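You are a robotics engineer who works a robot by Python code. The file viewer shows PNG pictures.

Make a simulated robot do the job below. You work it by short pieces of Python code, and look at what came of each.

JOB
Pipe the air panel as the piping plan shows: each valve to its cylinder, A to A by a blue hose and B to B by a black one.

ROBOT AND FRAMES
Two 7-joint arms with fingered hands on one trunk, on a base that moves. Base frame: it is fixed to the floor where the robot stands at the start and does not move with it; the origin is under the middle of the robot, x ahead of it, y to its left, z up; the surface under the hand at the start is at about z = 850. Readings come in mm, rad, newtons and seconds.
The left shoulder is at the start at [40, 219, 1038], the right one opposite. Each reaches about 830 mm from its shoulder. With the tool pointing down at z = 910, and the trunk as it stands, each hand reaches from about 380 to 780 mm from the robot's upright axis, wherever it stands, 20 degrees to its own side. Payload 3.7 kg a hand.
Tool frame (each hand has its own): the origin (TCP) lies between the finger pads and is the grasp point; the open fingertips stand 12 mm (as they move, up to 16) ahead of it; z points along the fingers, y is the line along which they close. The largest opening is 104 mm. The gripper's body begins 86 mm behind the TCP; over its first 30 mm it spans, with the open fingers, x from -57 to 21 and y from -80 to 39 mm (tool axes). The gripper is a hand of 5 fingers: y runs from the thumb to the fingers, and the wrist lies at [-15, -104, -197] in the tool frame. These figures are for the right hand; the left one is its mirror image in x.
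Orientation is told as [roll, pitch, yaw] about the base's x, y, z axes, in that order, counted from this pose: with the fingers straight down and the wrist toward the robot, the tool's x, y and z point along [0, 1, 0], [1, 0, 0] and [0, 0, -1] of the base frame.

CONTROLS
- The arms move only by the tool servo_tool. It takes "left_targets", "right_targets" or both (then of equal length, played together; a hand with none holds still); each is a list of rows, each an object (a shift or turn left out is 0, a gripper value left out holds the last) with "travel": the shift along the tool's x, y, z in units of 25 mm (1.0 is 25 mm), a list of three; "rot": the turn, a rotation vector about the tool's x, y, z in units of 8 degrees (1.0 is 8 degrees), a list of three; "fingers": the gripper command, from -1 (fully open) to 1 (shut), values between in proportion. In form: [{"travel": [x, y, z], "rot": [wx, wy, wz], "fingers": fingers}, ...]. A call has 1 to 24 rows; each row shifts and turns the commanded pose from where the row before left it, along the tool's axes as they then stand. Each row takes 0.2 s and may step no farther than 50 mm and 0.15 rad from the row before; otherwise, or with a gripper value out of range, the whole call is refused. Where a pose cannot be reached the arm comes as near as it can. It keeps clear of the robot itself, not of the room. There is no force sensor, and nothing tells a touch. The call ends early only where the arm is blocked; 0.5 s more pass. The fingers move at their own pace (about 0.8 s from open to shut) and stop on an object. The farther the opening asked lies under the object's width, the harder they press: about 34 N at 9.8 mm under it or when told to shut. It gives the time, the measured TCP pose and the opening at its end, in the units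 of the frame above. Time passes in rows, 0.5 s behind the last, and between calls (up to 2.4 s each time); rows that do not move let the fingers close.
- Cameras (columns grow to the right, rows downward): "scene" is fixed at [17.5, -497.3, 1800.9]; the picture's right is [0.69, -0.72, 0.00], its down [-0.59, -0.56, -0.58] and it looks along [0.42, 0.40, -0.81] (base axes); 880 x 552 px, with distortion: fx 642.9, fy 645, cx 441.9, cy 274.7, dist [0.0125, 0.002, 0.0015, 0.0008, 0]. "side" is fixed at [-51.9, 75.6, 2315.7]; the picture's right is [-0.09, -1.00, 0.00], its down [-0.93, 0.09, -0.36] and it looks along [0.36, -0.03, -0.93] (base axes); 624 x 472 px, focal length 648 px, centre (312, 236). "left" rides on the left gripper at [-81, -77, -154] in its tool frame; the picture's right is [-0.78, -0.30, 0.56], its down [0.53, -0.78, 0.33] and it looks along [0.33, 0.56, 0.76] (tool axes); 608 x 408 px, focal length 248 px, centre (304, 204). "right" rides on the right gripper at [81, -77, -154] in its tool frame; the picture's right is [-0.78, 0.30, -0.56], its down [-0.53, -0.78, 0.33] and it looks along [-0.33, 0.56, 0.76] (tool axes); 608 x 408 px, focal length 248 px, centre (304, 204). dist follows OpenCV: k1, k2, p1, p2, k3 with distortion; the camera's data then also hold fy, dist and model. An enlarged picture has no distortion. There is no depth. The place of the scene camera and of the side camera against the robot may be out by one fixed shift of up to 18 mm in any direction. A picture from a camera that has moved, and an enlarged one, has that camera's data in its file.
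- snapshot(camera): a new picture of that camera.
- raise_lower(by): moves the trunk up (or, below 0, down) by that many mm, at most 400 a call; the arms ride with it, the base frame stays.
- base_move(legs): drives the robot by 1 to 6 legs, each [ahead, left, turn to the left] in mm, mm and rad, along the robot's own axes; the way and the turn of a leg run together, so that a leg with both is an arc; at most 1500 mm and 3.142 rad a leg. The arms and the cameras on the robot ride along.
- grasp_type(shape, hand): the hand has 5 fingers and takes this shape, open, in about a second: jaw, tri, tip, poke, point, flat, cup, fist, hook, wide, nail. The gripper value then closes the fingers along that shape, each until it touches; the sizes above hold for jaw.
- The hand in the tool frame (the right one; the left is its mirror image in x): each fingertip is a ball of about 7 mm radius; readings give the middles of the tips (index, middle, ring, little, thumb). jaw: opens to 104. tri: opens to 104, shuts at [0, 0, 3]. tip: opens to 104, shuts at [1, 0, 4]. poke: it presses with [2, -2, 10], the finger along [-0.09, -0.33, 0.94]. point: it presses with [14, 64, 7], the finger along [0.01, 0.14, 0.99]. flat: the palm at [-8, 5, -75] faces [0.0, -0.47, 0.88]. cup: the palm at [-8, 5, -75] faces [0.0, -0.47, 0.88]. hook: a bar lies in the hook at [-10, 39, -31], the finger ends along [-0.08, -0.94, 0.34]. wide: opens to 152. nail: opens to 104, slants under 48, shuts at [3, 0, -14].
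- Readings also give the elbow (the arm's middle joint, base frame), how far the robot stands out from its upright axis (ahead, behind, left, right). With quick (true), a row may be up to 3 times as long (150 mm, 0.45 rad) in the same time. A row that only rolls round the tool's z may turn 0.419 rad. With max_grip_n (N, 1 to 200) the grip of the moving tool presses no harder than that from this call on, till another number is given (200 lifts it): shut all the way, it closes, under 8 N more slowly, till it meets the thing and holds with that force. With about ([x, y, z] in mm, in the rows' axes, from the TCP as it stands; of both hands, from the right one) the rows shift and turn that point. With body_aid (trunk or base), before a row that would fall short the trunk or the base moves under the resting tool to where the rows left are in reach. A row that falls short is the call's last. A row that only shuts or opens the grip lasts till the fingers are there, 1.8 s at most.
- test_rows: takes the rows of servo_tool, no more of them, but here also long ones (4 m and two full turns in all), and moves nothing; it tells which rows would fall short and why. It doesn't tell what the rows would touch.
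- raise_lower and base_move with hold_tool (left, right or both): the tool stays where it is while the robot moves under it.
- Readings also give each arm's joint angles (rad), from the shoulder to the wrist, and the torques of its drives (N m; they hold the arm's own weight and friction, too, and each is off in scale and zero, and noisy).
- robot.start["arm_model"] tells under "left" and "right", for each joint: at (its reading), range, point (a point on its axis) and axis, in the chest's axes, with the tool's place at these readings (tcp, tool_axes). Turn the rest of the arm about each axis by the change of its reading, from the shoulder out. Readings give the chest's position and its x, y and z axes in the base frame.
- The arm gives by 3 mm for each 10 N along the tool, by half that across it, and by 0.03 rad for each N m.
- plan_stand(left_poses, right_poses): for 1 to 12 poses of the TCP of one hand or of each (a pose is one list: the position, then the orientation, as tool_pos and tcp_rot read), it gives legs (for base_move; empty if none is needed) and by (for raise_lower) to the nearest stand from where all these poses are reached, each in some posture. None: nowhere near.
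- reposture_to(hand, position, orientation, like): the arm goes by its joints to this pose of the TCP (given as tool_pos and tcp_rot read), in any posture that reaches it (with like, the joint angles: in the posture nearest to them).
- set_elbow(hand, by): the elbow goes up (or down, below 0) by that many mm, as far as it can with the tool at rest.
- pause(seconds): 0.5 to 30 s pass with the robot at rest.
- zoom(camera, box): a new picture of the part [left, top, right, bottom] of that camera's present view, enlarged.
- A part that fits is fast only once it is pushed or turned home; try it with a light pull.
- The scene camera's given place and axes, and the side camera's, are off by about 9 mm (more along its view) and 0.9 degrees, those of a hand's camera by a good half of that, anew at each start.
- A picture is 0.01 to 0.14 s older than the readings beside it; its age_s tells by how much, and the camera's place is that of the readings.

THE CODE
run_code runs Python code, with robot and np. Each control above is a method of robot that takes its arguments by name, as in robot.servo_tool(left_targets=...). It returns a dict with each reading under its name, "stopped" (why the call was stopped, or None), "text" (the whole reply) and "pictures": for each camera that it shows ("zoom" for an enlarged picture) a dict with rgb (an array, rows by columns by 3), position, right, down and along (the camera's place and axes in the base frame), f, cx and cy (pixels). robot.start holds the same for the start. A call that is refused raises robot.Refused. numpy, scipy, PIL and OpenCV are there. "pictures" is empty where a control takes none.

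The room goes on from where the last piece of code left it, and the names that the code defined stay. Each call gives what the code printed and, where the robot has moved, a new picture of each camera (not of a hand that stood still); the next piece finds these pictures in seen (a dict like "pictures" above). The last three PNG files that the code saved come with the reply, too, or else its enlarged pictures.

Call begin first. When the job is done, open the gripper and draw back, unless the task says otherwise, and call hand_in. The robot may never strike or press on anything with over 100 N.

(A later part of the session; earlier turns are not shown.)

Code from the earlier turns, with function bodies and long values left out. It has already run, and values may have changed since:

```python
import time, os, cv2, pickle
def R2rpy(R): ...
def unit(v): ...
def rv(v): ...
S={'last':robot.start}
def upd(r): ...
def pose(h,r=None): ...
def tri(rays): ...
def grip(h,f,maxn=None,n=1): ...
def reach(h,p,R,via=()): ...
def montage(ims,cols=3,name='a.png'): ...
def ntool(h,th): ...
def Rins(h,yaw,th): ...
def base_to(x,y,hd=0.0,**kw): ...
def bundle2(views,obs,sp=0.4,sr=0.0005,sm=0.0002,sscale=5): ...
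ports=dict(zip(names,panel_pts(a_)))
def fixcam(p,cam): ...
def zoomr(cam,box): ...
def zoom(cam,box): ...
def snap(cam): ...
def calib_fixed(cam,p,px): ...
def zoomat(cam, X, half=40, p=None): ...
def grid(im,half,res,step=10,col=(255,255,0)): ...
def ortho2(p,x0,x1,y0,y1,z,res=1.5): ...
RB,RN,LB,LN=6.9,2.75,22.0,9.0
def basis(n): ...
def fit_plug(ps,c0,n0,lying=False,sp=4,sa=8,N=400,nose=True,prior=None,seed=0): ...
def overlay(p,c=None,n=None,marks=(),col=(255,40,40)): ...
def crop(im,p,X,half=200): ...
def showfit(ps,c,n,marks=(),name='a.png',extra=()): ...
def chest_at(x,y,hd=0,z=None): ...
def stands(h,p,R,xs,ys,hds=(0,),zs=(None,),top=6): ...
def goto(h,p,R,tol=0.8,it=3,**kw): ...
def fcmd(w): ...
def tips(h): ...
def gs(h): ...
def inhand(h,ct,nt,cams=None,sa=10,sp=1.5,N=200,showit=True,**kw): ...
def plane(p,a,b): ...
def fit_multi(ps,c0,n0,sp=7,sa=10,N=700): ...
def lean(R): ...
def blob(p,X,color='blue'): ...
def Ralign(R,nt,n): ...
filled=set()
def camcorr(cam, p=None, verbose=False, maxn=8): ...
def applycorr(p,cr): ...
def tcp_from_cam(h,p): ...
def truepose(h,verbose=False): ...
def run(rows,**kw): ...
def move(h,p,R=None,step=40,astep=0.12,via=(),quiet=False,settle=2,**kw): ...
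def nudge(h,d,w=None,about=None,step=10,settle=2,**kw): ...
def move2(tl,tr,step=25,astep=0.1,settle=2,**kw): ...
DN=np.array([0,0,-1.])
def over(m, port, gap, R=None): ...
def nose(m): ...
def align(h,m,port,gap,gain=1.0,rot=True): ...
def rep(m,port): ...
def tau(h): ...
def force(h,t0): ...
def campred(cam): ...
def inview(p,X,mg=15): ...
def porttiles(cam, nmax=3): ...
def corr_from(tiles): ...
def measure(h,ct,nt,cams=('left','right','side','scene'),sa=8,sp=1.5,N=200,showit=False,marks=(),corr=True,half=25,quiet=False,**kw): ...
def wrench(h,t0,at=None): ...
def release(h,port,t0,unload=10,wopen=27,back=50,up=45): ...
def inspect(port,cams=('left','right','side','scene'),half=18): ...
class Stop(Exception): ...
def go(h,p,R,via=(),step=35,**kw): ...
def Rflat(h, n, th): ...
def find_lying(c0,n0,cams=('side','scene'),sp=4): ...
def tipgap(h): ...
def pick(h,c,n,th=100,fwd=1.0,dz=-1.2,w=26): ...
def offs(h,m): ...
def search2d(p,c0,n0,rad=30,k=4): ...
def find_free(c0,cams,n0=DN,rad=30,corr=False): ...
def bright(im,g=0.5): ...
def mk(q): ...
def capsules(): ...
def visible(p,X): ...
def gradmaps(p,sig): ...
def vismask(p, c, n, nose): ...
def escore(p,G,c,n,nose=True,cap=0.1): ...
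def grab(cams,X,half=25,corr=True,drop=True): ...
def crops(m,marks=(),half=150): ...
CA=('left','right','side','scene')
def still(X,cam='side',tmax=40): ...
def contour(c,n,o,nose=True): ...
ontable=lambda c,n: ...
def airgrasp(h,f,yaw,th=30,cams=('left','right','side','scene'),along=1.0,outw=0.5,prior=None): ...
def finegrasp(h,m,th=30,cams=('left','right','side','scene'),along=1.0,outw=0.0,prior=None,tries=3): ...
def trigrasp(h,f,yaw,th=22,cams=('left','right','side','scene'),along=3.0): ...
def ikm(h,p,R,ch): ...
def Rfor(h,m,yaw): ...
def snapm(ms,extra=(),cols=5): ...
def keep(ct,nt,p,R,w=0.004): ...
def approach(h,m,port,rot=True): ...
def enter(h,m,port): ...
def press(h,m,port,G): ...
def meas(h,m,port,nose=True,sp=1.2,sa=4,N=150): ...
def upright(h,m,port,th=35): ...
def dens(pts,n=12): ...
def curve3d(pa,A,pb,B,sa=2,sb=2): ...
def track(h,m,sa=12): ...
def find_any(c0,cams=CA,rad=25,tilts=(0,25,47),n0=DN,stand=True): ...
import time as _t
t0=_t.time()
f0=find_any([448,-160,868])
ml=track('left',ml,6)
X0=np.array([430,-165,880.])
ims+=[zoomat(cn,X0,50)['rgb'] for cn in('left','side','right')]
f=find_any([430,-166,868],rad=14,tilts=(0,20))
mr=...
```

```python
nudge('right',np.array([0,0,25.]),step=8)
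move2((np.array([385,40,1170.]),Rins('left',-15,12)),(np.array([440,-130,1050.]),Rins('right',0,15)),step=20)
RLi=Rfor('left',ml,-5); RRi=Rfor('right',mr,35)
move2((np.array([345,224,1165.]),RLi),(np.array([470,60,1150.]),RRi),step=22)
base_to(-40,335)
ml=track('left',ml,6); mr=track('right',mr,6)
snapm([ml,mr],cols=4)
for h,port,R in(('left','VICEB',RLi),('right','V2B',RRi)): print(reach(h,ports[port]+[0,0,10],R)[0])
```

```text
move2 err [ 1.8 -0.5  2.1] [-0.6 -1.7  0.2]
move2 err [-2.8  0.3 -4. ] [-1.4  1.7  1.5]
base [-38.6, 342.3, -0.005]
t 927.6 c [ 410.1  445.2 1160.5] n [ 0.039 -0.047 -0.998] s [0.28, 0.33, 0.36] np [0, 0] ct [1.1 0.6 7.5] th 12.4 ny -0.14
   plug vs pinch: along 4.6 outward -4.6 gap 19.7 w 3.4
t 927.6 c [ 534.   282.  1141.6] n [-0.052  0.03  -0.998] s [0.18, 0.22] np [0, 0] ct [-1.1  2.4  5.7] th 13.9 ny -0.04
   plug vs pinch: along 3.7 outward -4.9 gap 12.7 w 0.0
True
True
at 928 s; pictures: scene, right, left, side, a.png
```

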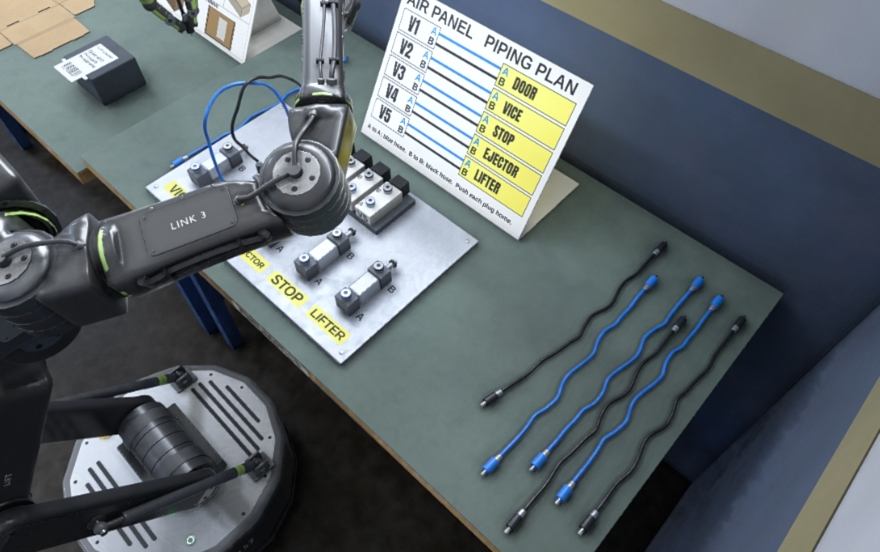

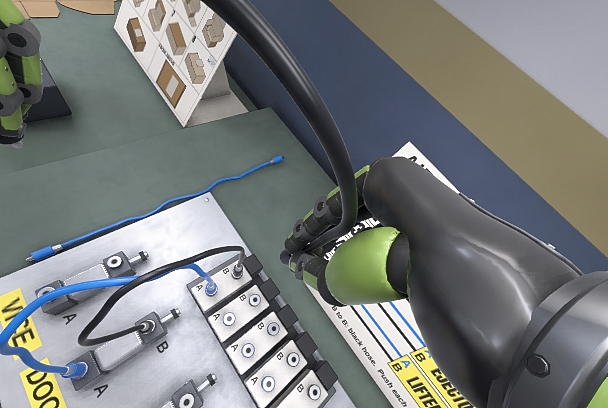

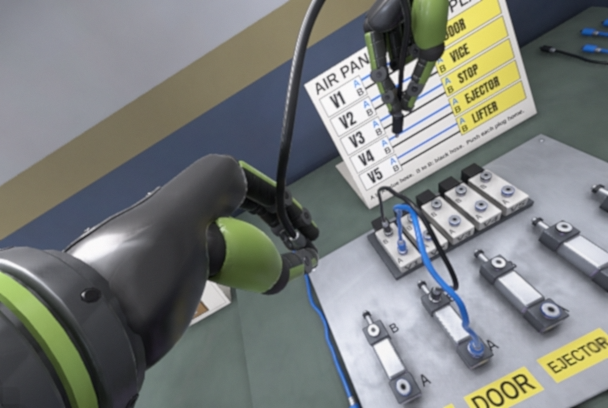

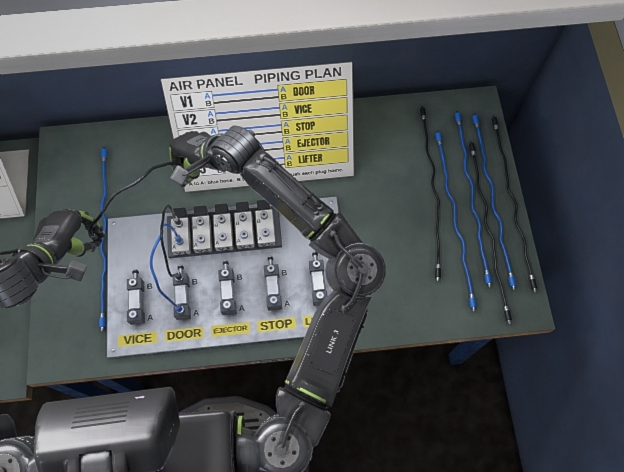

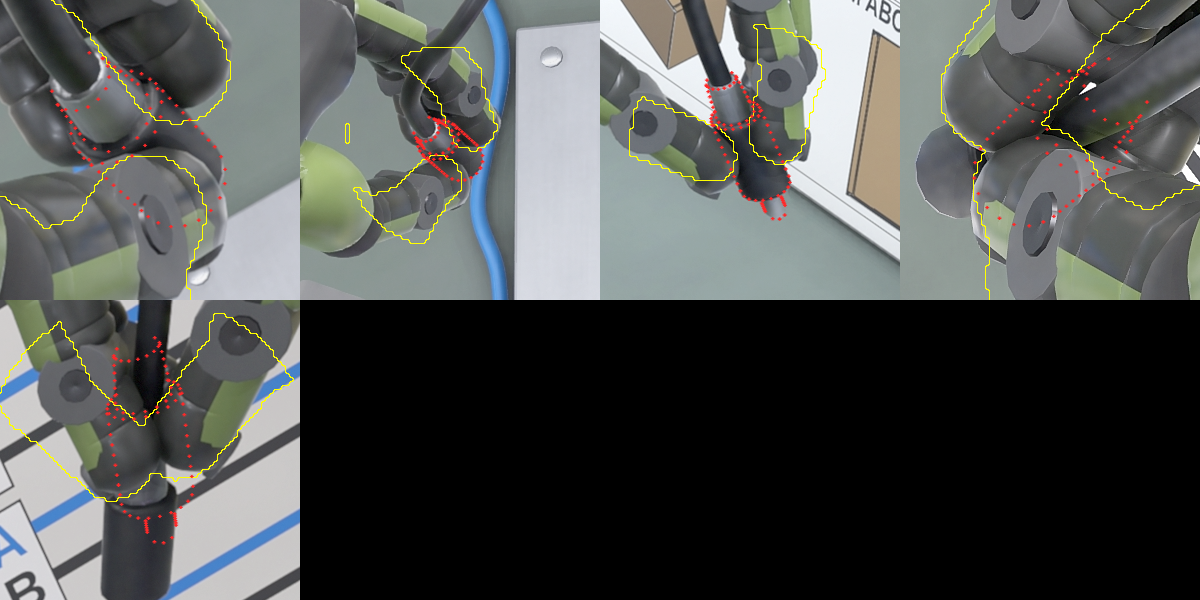

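```python
mr=measure('right',np.array([-5,-1,27.]),ntool('right',12),cams=CA,corr=False,sp=3.5,sa=10,N=700)
ims=crops(mr)
move2((np.array([403,450,1010.]),RLi),(np.array([536,280,990.]),RRi),step=15)
mr=measure('right',mr['ct'],mr['nt'],cams=CA,corr=True,sp=2.5,sa=10,N=500); gs('right'); gs('left')
montage(ims+crops(mr),4)
```

```text
t 927.6 c [ 534.1  287.5 1123.3] n [ 0.019  0.183 -0.983] s [0.23, 0.46] np [0, 0] ct [-2.1  5.3 24.6] th 8.9 ny 0.10
move2 err [1.8 0.4 0.9] [0.4 1.8 0.1]
t 930.6 c [537.8 287.2 963.7] n [-0.003  0.192 -0.981] s [0.24, 0.48] np [1, 9] ct [-2.5  5.9 26.1] th 7.8 ny 0.09
w 0.0 tips [8.9, 3.8, 3.9] [0.3, -5.4, 2.3] pos [535.6, 278.2, 989.9]
w 3.4 tips [-9.4, 7.0, 4.9] [0.5, -9.9, 2.4] pos [401.2, 449.6, 1009.1]
at 931 s; pictures: scene, right, left, side, a.png
```

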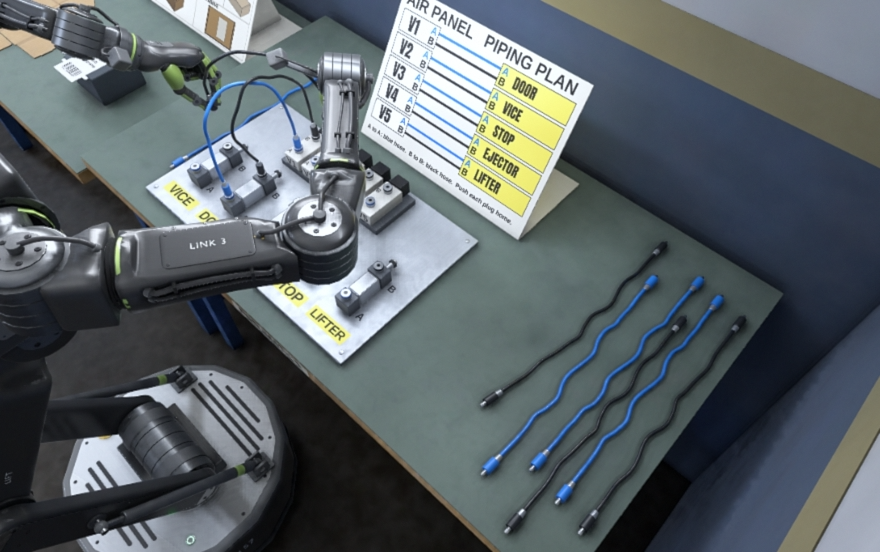

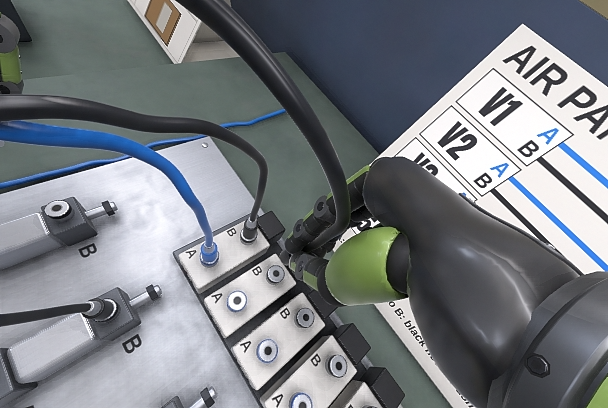

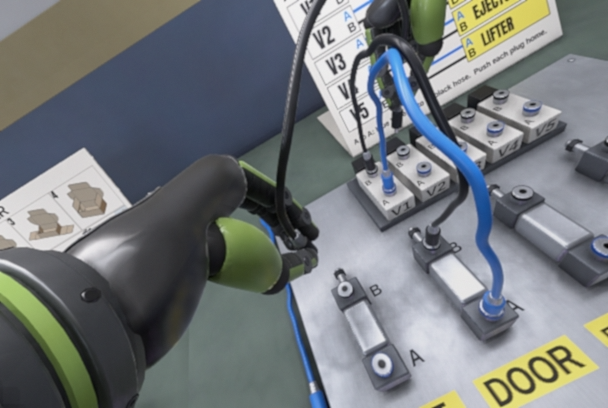

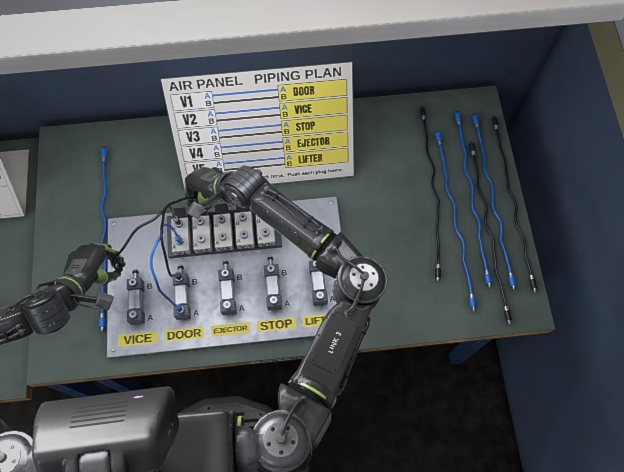

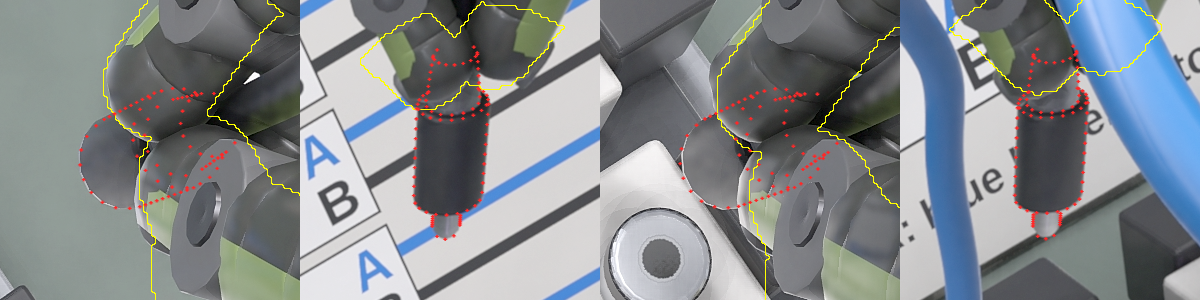

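```python
mr=approach('right',mr,'V2B'); snapm([mr])
```

```text
nose [ 0.5 -0.2  7.9] tilt 1.0 th 8 ct [-2.7  6.3 26.3] s [0.26, 0.4] hz 54.8
 nose [ 0.3 -1.4  2.9] tilt 1.7 th 8 ct [-2.4  6.1 25.9] s [0.24, 0.35] hz 49.3
 nose [-0.6 -0.2  2.6] tilt 1.7 th 8 ct [-2.8  6.3 26. ] s [0.23, 0.33] hz 49.2
at 933 s; pictures: scene, right, side, a.png
```

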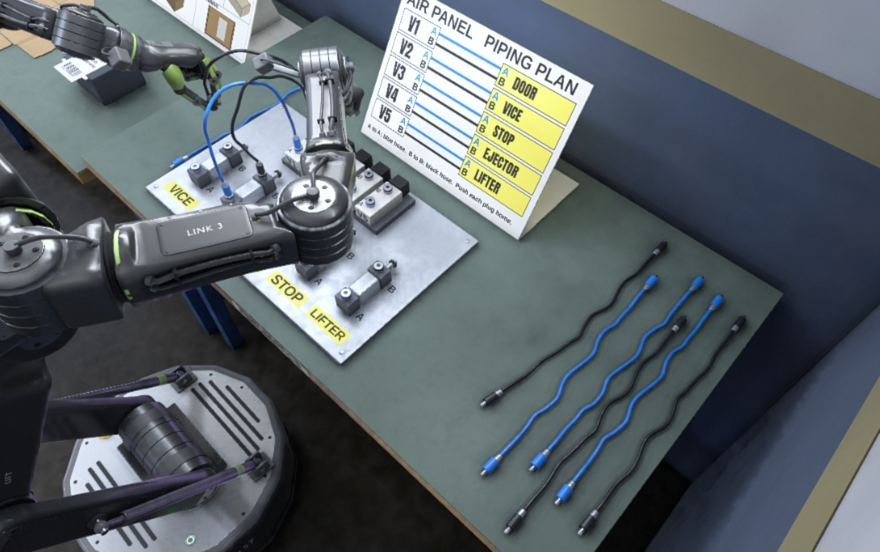

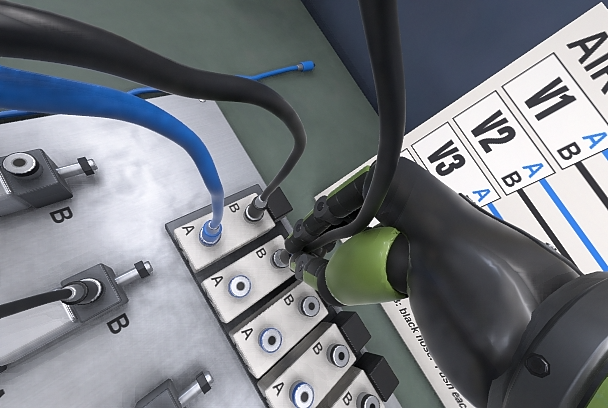

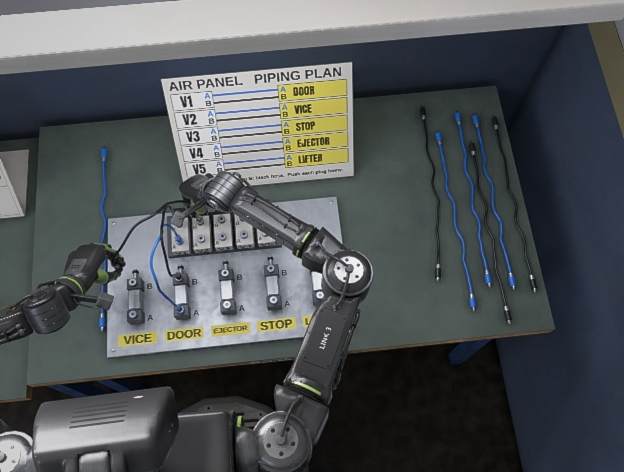

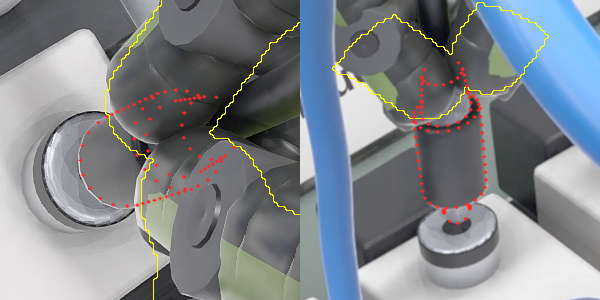

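```python
mr=enter('right',mr,'V2B'); snapm([mr]); gs('right')
```

```text
nose [ 0.5  0.3 -1.5] tilt 2.5 th 10 ct [-2.5  7.2 24.6] s [0.24, 0.32] hz 43.7
  F [ 0.1  0.1 -1.9]
 nose [ 0.8 -0.  -1.9] tilt 4.8 th 12 ct [-2.1  7.  23.8] s [0.24, 0.34] hz 42.3
  F [-1.3 -0.5 -2.6]
w 0.0 tips [8.2, 3.1, 4.2] [0.4, -2.5, 2.2] pos [533.5, 285.0, 955.7]
at 937 s; pictures: scene, right, side, a.png
```

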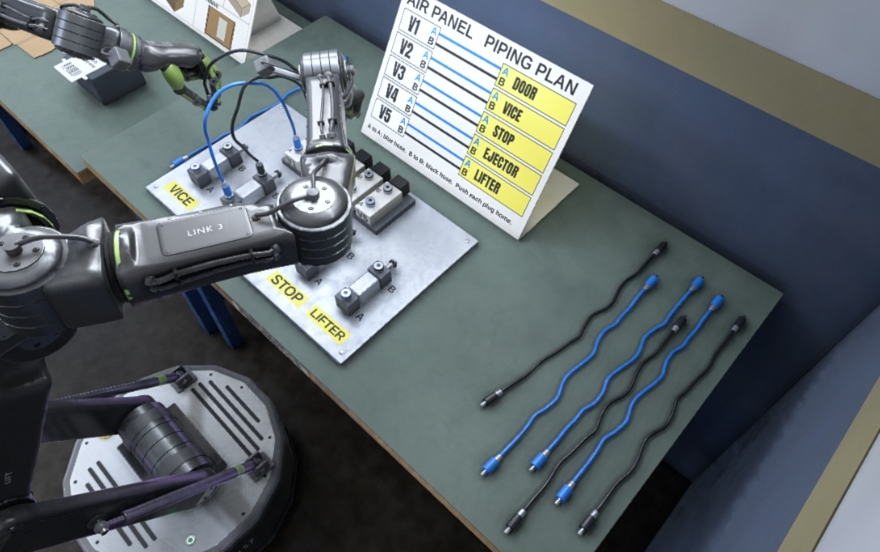

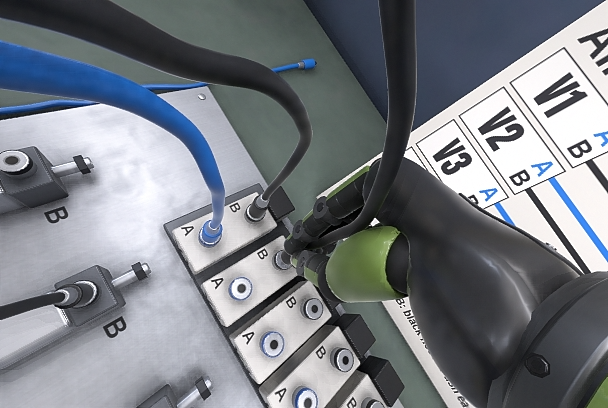

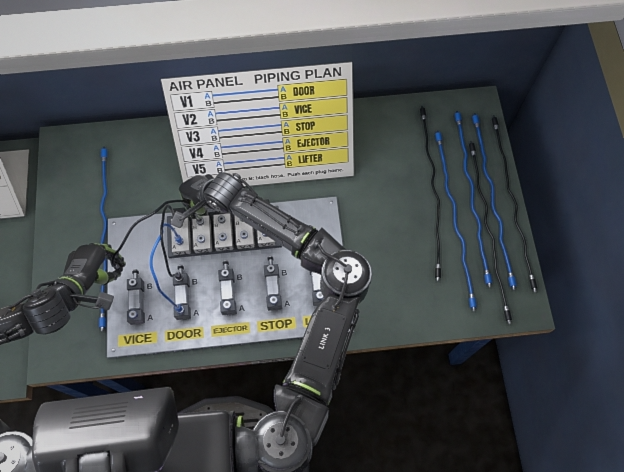

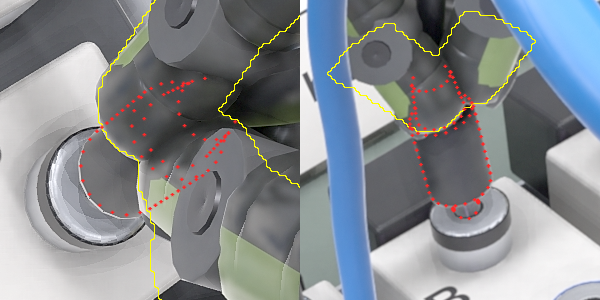

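```python
print(mr['n'])
nudge('right',np.r_[np.clip(mr['n'][:2]*38,-3.5,3.5),0.]); mr=meas('right',mr,'V2B',nose=False); print(force('right',S['t0right']),mr['n'])
snapm([mr]); gs('right'); print(S['last']['right_fingertips'])
```

```text
[-0.015 -0.081 -0.997]
 nose [ 0.7 -0.3 -2. ] tilt 0.1 th 8 ct [-0.8  8.9 23.2] s [0.24, 0.31] hz 41.8
[-0.148  0.305 -2.589] [-0.    -0.002 -1.   ]
w 0.0 tips [8.9, 1.7, 4.0] [0.1, -1.2, 1.5] pos [532.5, 279.9, 954.6]
[[8.9, 1.7, 4.0], [-9.3, -1.9, 2.2], [-25.8, -4.0, -64.7], [-36.8, -5.4, -69.8], [0.1, -1.2, 1.5]]
at 938 s; pictures: scene, right, side, a.png
```

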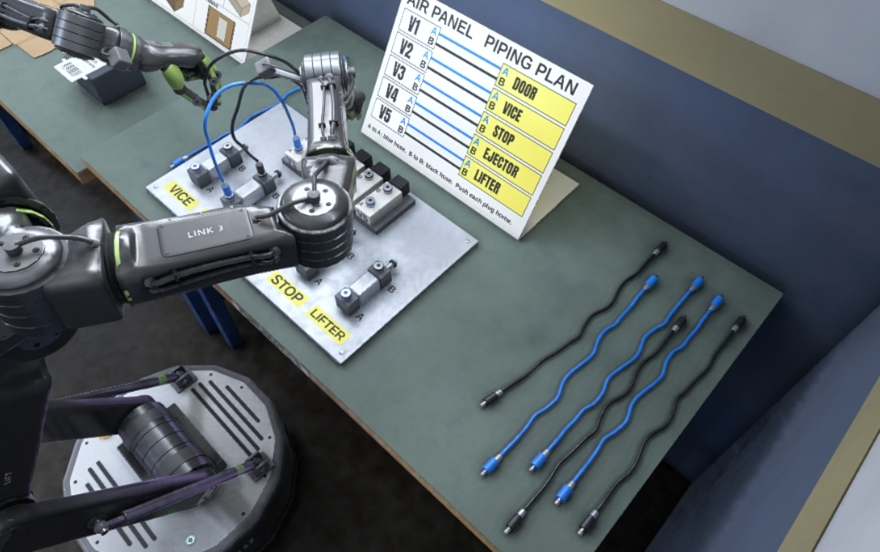

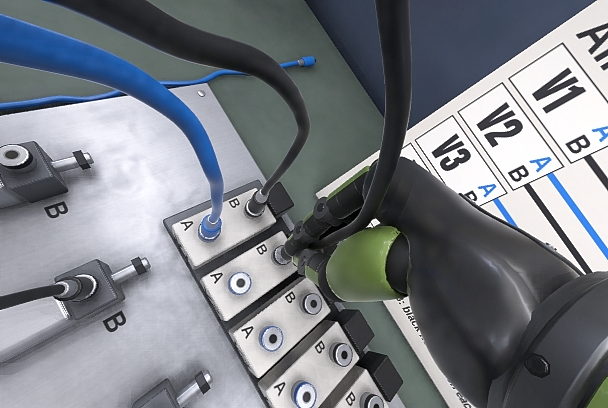

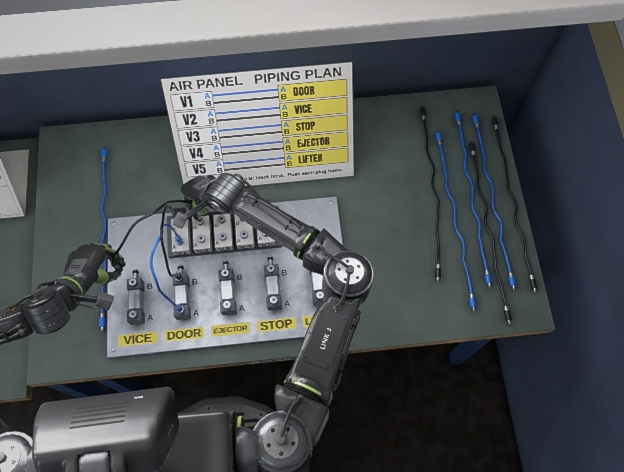

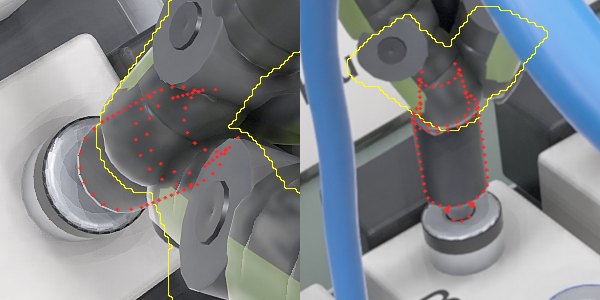

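```python
print(mr['nt'])
nudge('right',np.array([0,0,-2.5]),step=1.5); mr=meas('right',mr,'V2B',nose=False); print(force('right',S['t0right']),mr['n'])
print(S['last']['right_fingertips'])
montage([bright(zoomat(cn,ports['V2B']+[0,0,28],42)['rgb'],0.65) for cn in('left','right')],2)
```

```text
[-0.145  0.089  0.985]
 nose [ 1.  -0.3 -2.5] tilt 2.1 th 10 ct [ 0.1  7.9 22. ] s [0.24, 0.31] hz 39.8
[-0.622  0.218 -4.916] [ 0.033 -0.017 -0.999]
[[8.2, 0.8, 2.8], [-8.5, -2.2, 1.8], [-25.0, -5.2, -62.6], [-37.1, -7.3, -67.7], [0.3, -3.5, 1.4]]
at 939 s; pictures: scene, side, a.png
```

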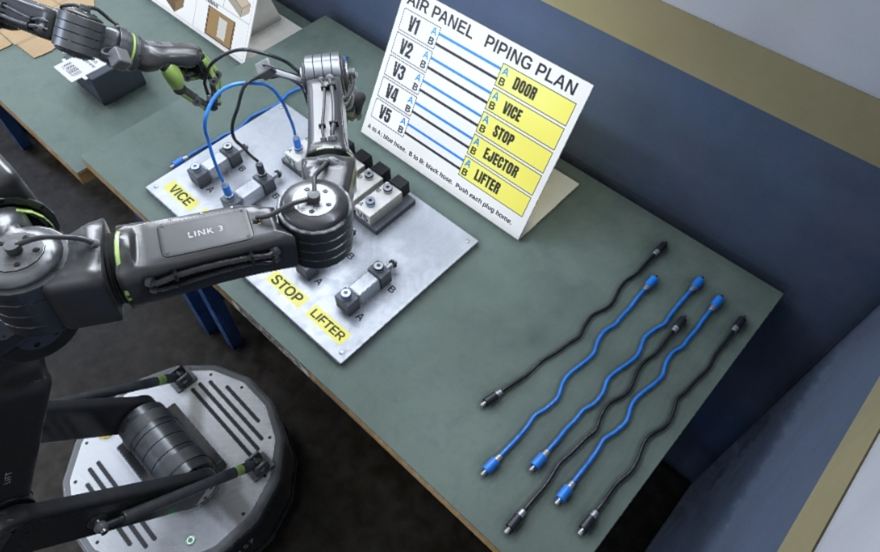

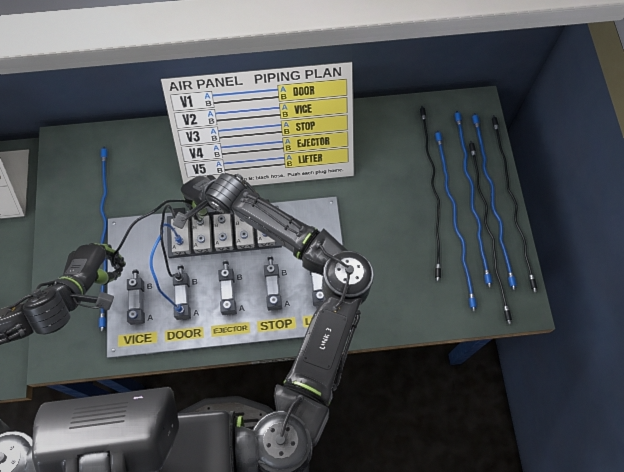

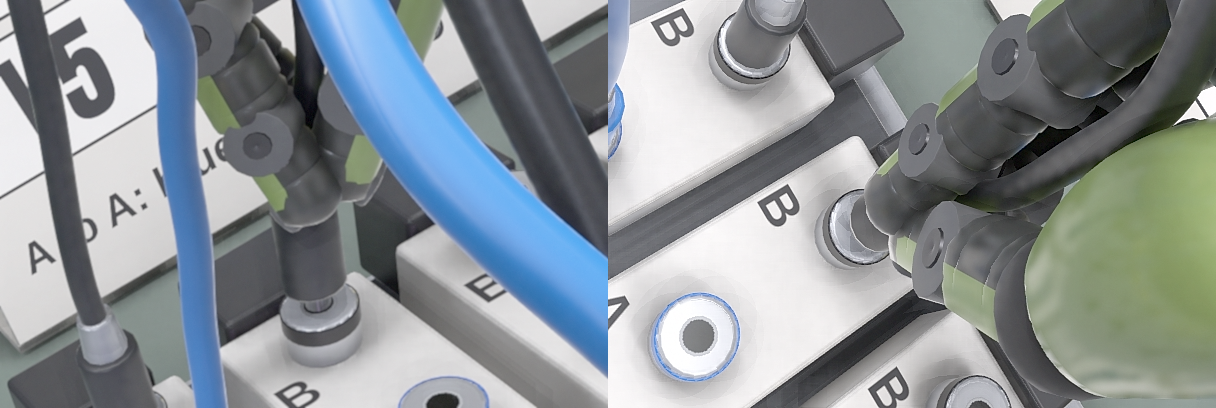

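```python
for k in range(6):
    lat=np.clip(mr['n'][:2]*25,-1.5,1.5)
    nudge('right',np.array([lat[0],lat[1],-3.5]),step=2); mr=meas('right',mr,'V2B',nose=False); F=force('right',S['t0right']); print('  F',F.round(1),np.array(S['last']['right_fingertips'])[[0,1,4]].tolist())
    if mr['e'][2]<-7 or F[2]<-19 or mr['tilt']>9 or mr['ct'][1]>11.5: break
snapm([mr],[bright(zoomat(cn,ports['V2B']+[0,0,28],42)['rgb'],0.65) for cn in('left',)],cols=3)
```

```text
nose [ 0.9  0.1 -2.7] tilt 4.1 th 12 ct [ 0.5  7.1 21.8] s [0.24, 0.3] hz 39.3
  F [-1.9 -1.3 -7.8] [[8.9, 0.4, 4.2], [-8.9, -1.4, 2.2], [0.9, -2.0, 1.8]]
 nose [ 0.8 -0.2 -5.9] tilt 2.8 th 11 ct [ 1.2  6.5 21.5] s [0.22, 0.27] hz 35.7
  F [ 0.3  0.4 -9.5] [[8.2, -0.7, 2.9], [-8.7, -2.1, 1.9], [0.2, -3.6, 2.5]]
 nose [ 1.4 -0.5 -5.1] tilt 1.5 th 10 ct [ 1.4  6.1 20.3] s [0.25, 0.28] hz 35.2
  F [  1.5   0.4 -13.2] [[8.2, -0.7, 2.9], [-8.7, -2.1, 1.9], [0.2, -3.6, 2.5]]
 nose [ 0.8  0.2 -6.7] tilt 1.2 th 7 ct [ 1.7  5.6 21.6] s [0.23, 0.27] hz 34.8
  F [  2.6  -0.3 -17.3] [[8.1, -1.3, 3.1], [-8.7, -2.1, 1.9], [-0.2, -3.5, 1.2]]
 nose [ 0.9 -0.2 -6.8] tilt 0.8 th 9 ct [ 1.7  4.7 21.1] s [0.23, 0.27] hz 34.1
  F [  2.9   0.8 -22. ] [[8.1, -1.3, 3.1], [-8.5, -4.4, 1.2], [-0.2, -3.5, 1.2]]
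at 944 s; pictures: scene, right, side, a.png
```

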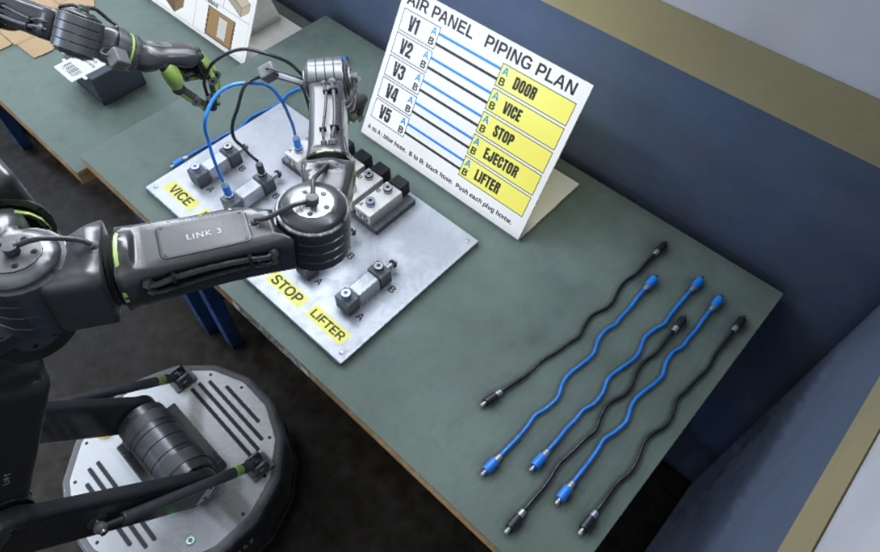

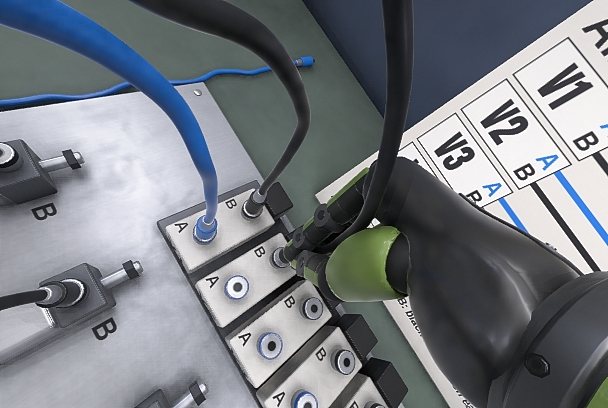

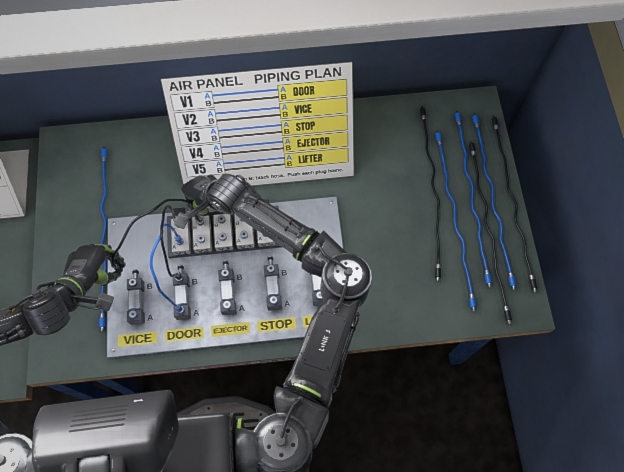

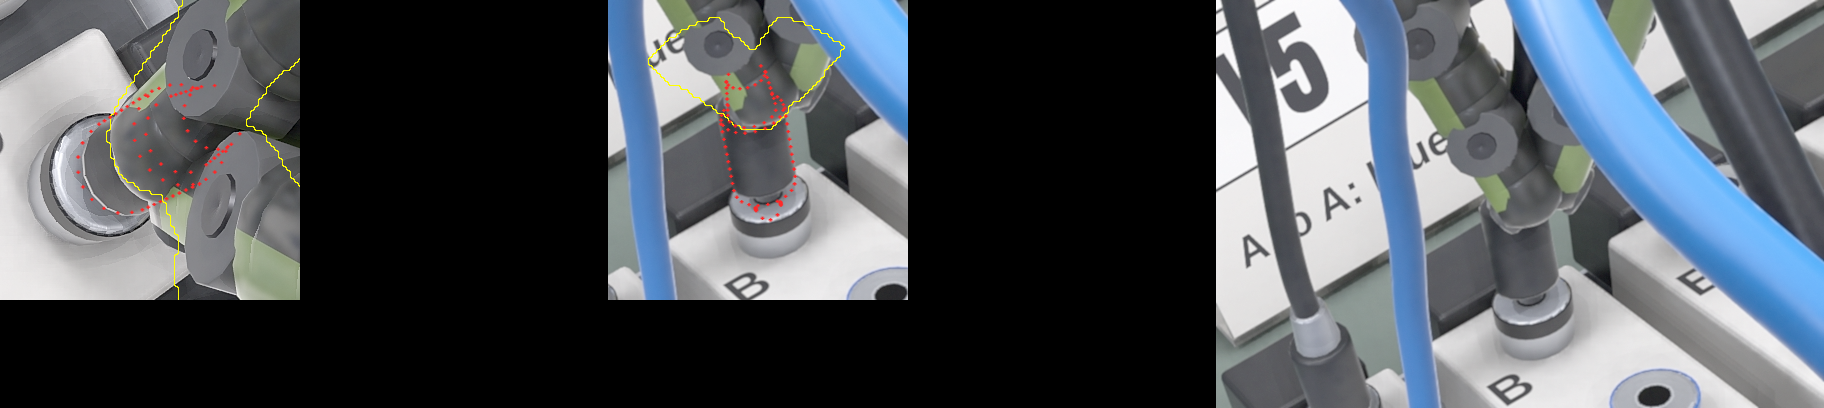

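```python
p,R=pose('right'); T=tips('right'); mid=(T[0]+T[1])/2
pc,Rc=mr['p'],mr['R']; t=np.array(S['last']['right_fingertips']); midc=pc+Rc@((t[0]+t[1])/2)
ux=unit(np.r_[R[:2,0],0]); uy=unit(np.r_[R[:2,1],0])
for q in(mid,midc):
    d=q-ports['V2B']; print(d.round(1),'ux %.1f uy %.1f'%(d@ux,d@uy))
print(ux,uy,np.degrees(R2rpy(R)))
g=ports['V2B']
def pr(c,n):
    e=c+n*(LB/2+LN)-g; return 0.02*max(0,np.hypot(e[0],e[1])-0.4)**2
for z0 in(14,16,18):
    c,n,s=fit_plug(mr['ps'],g+[0,0,z0],DN,sp=0.8,sa=6,N=200,nose=False,prior=pr); print((c+n*20-g).round(1),n,'%.3f'%s,'tilt ux %.1f uy %.1f'%(np.degrees(-n@ux),np.degrees(-n@uy)))
m2=dict(mr); m2['c']=c; m2['n']=n
montage([cv2.resize(i,(700,700)) for i in crops(m2)],2)
```

```text
[-1.6 -6.2 32.6] ux -4.3 uy -4.8
[-1.4 -7.2 32.1] ux -5.2 uy -5.2
[-0.557  0.83   0.   ] [0.824 0.566 0.   ] [ 8.537  4.068 34.492]
[ 0.2  0.2 -5.9] [ 0.007 -0.017 -1.   ] 0.245 tilt ux 1.0 uy 0.2
[ 0.6 -0.1 -3.9] [-0.02  -0.011 -1.   ] 0.262 tilt ux -0.1 uy 1.3
[ 0.6 -0.2 -3.2] [ 0.008 -0.029 -1.   ] 0.249 tilt ux 1.7 uy 0.6
at 944 s; pictures: a.png
```

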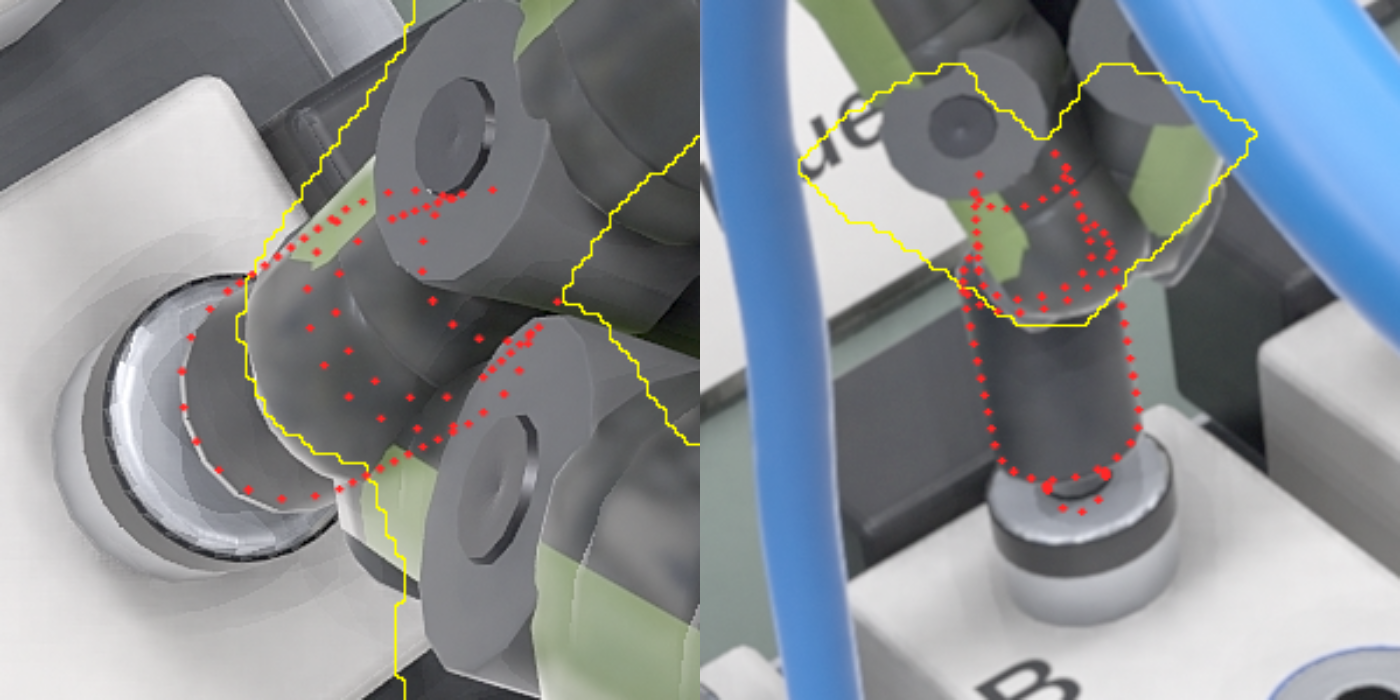

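```python
def st(h,port):
    T=tips(h); d=(T[0]+T[1])/2-ports[port]; print('mid ux %.1f uy %.1f z %.1f'%(d@ux,d@uy,d[2]),'F',force(h,S['t0'+h]).round(1),np.array(S['last'][h+'_fingertips'])[[0,1,4]].tolist())
nudge('right',np.array([0,0,9.]),step=3); st('right','V2B')
nudge('right',ux*5.5,step=2); st('right','V2B')
ims=[bright(zoomat(cn,ports['V2B']+[0,0,20],30)['rgb'],0.65) for cn in('left','right')]
for k in range(3):
    nudge('right',np.array([0,0,-3.5]),step=2); st('right','V2B')
ims+=[bright(zoomat(cn,ports['V2B']+[0,0,20],30)['rgb'],0.65) for cn in('left','right')]
montage(ims,2)
```

```text
mid ux -5.3 uy -6.0 z 32.5 F [ 0.6  0.5 -9. ] [[8.1, -1.3, 3.1], [-8.9, -4.1, 2.6], [-0.2, -3.5, 1.2]]
mid ux -0.8 uy -6.6 z 33.2 F [-0.5  0.7 -9.8] [[8.1, -1.3, 3.1], [-8.9, -4.1, 2.6], [-0.2, -3.5, 1.2]]
mid ux -0.9 uy -6.3 z 30.9 F [  1.2   2.  -13.1] [[8.1, -1.3, 3.1], [-8.9, -4.1, 2.6], [-0.2, -3.5, 1.2]]
mid ux 0.5 uy -7.7 z 28.8 F [  0.8   2.  -13.9] [[8.1, -1.3, 3.1], [-9.0, -4.1, 1.2], [-0.2, -3.5, 1.2]]
mid ux -0.6 uy -6.7 z 28.8 F [  1.6   2.3 -17.9] [[8.1, -1.3, 3.1], [-9.0, -4.1, 1.2], [-0.2, -3.5, 1.2]]
at 949 s; pictures: scene, right, side, a.png
```

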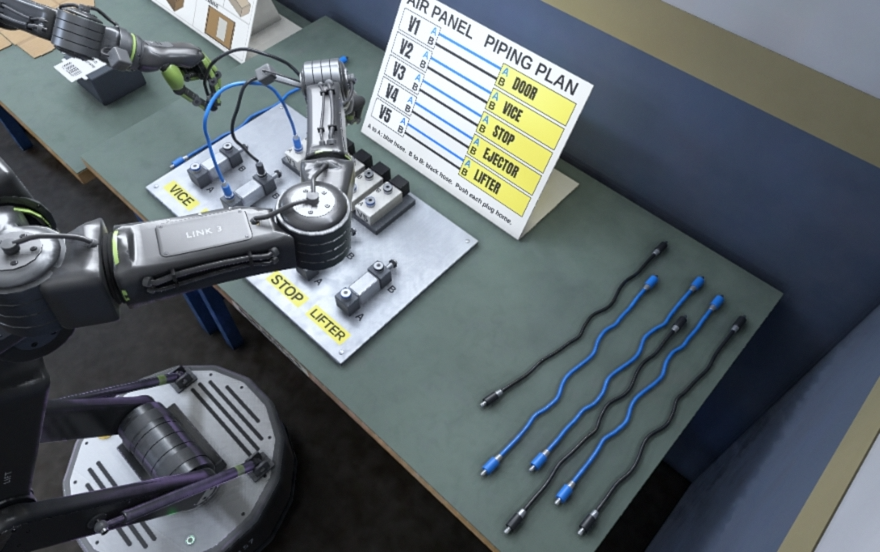

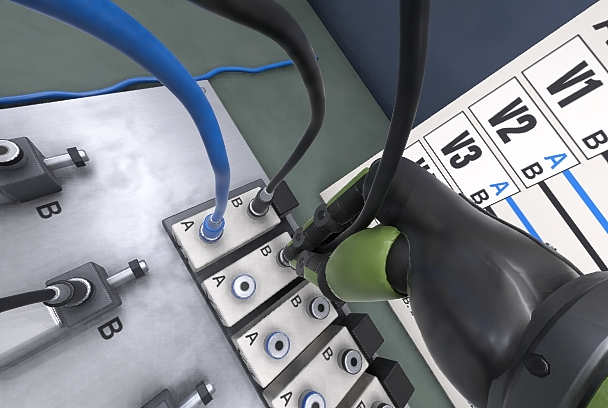

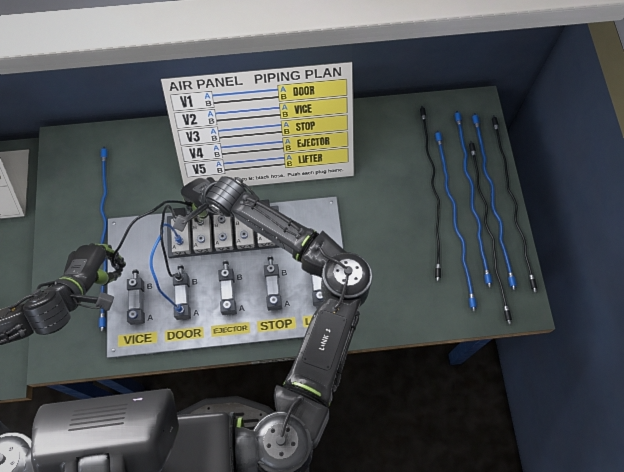

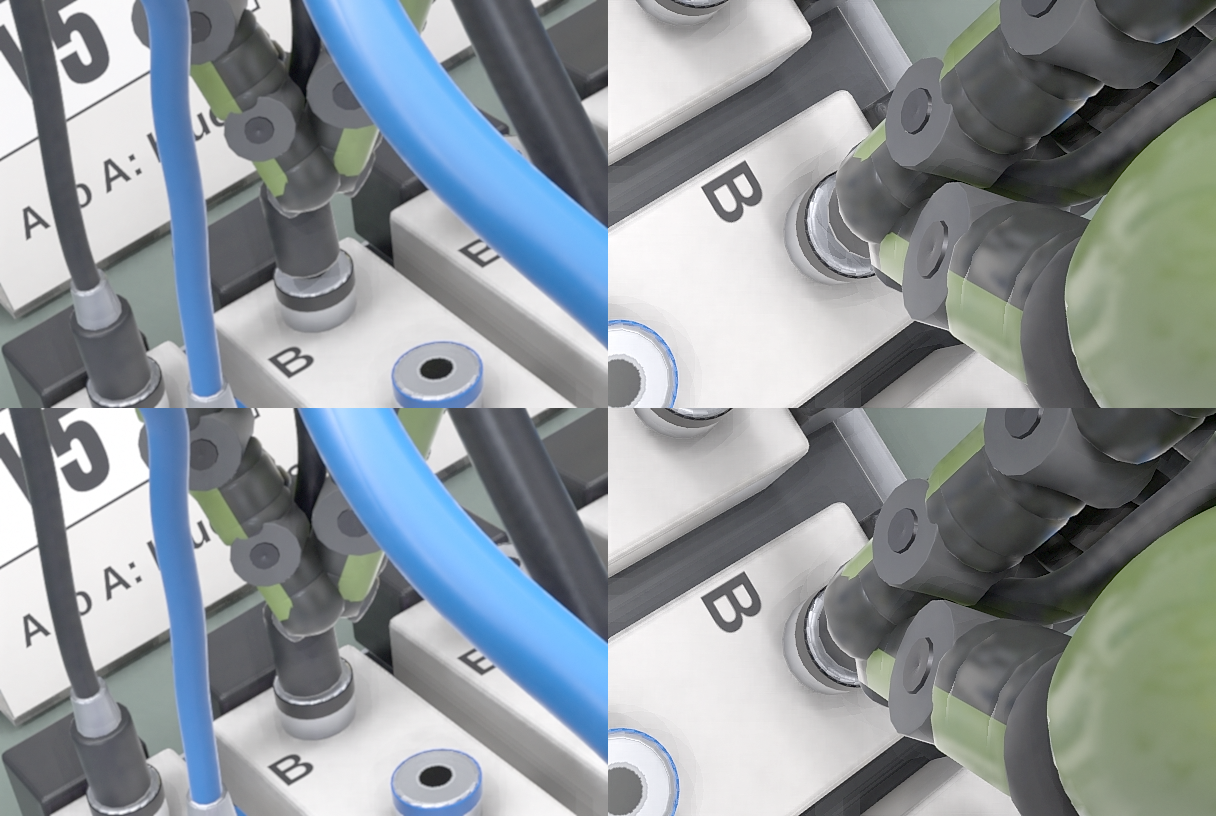

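```python
nudge('right',np.array([0,0,10.]),step=4); st('right','V2B')
grip('right',fcmd(12),maxn=12); st('right','V2B')
grip('right',fcmd(27),maxn=12); st('right','V2B')
filled.add('V2B')
montage([bright(zoomat(cn,ports['V2B']+[0,0,25],40)['rgb'],0.65) for cn in('left','right')],2)
```

```text
mid ux -0.3 uy -8.3 z 29.2 F [-0.1  1.7 -5.8] [[8.1, -1.3, 3.1], [-8.6, -4.1, 2.4], [-0.2, -3.5, 1.2]]
mid ux -0.2 uy 3.5 z 30.4 F [  6.5   5.8 -10. ] [[8.3, 13.8, 2.0], [-10.3, 12.3, 2.5], [0.3, -14.8, 2.8]]
mid ux 0.1 uy 15.3 z 23.2 F [-0.3 -0.2  0. ] [[8.7, 21.7, 3.4], [-9.6, 21.6, 4.2], [0.1, -20.4, 2.5]]
at 954 s; pictures: scene, right, side, a.png
```

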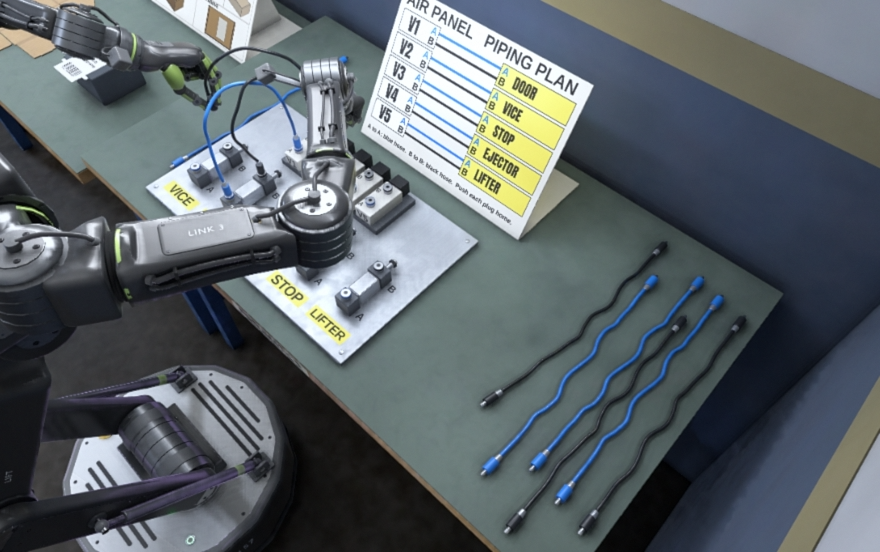

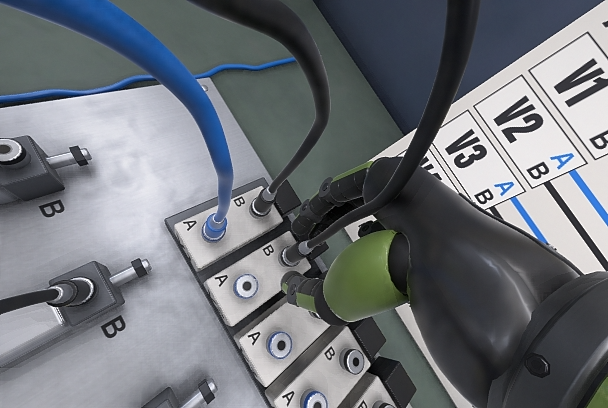

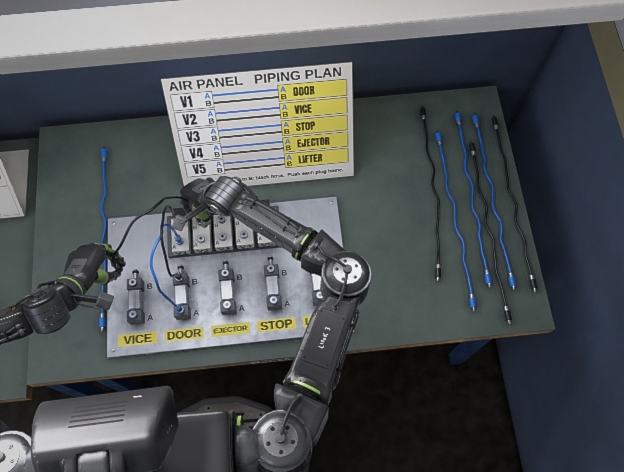

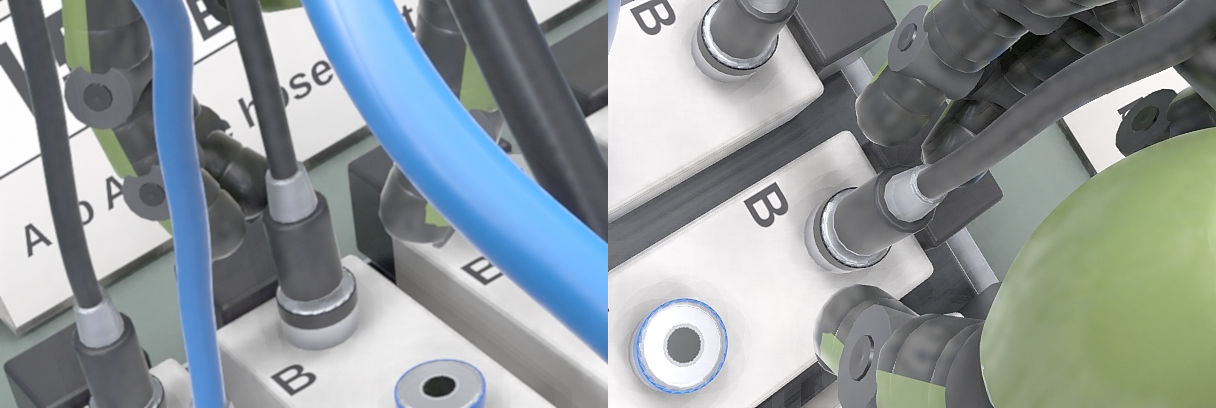

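```python
def retest(h,port):
    p,R=pose(h); c0=ports[port]+[0,0,LB/2]
    m=measure(h,R.T@(c0-p),R.T@DN,cams=CA,sp=0.7,sa=2,N=80,nose=False)
    nudge(h,m['R']@(m['ct']-np.array([0,0.5,4.5])),settle=3)
    S['t0'+h]=tau(h)
    grip(h,fcmd(17),maxn=5); grip(h,1,maxn=5); grip(h,1,maxn=12)
    nudge(h,np.array([0,0,-9.]),step=4); print('push',force(h,S['t0'+h]).round(1))
    release(h,port,S['t0'+h],unload=9)
retest('right','V2B')
montage([bright(i,0.7) for i in inspect('V2B')],4)
```

```text
t 953.5 c [537.  287.1 924.8] n [-0.048 -0.051 -0.998] s [0.4, 0.46] np [1, 8] ct [-2.8  7.2 16.1] th 9.1 ny 0.02
push [  2.1   1.3 -12.5]
pull [-0.5  0.4 11.7] hand z-port 19.3
V2B seat [0.9 0.6 1.6] [-0.078 -0.03  -0.997] 0.45
at 964 s; pictures: scene, right, side, a.png
```

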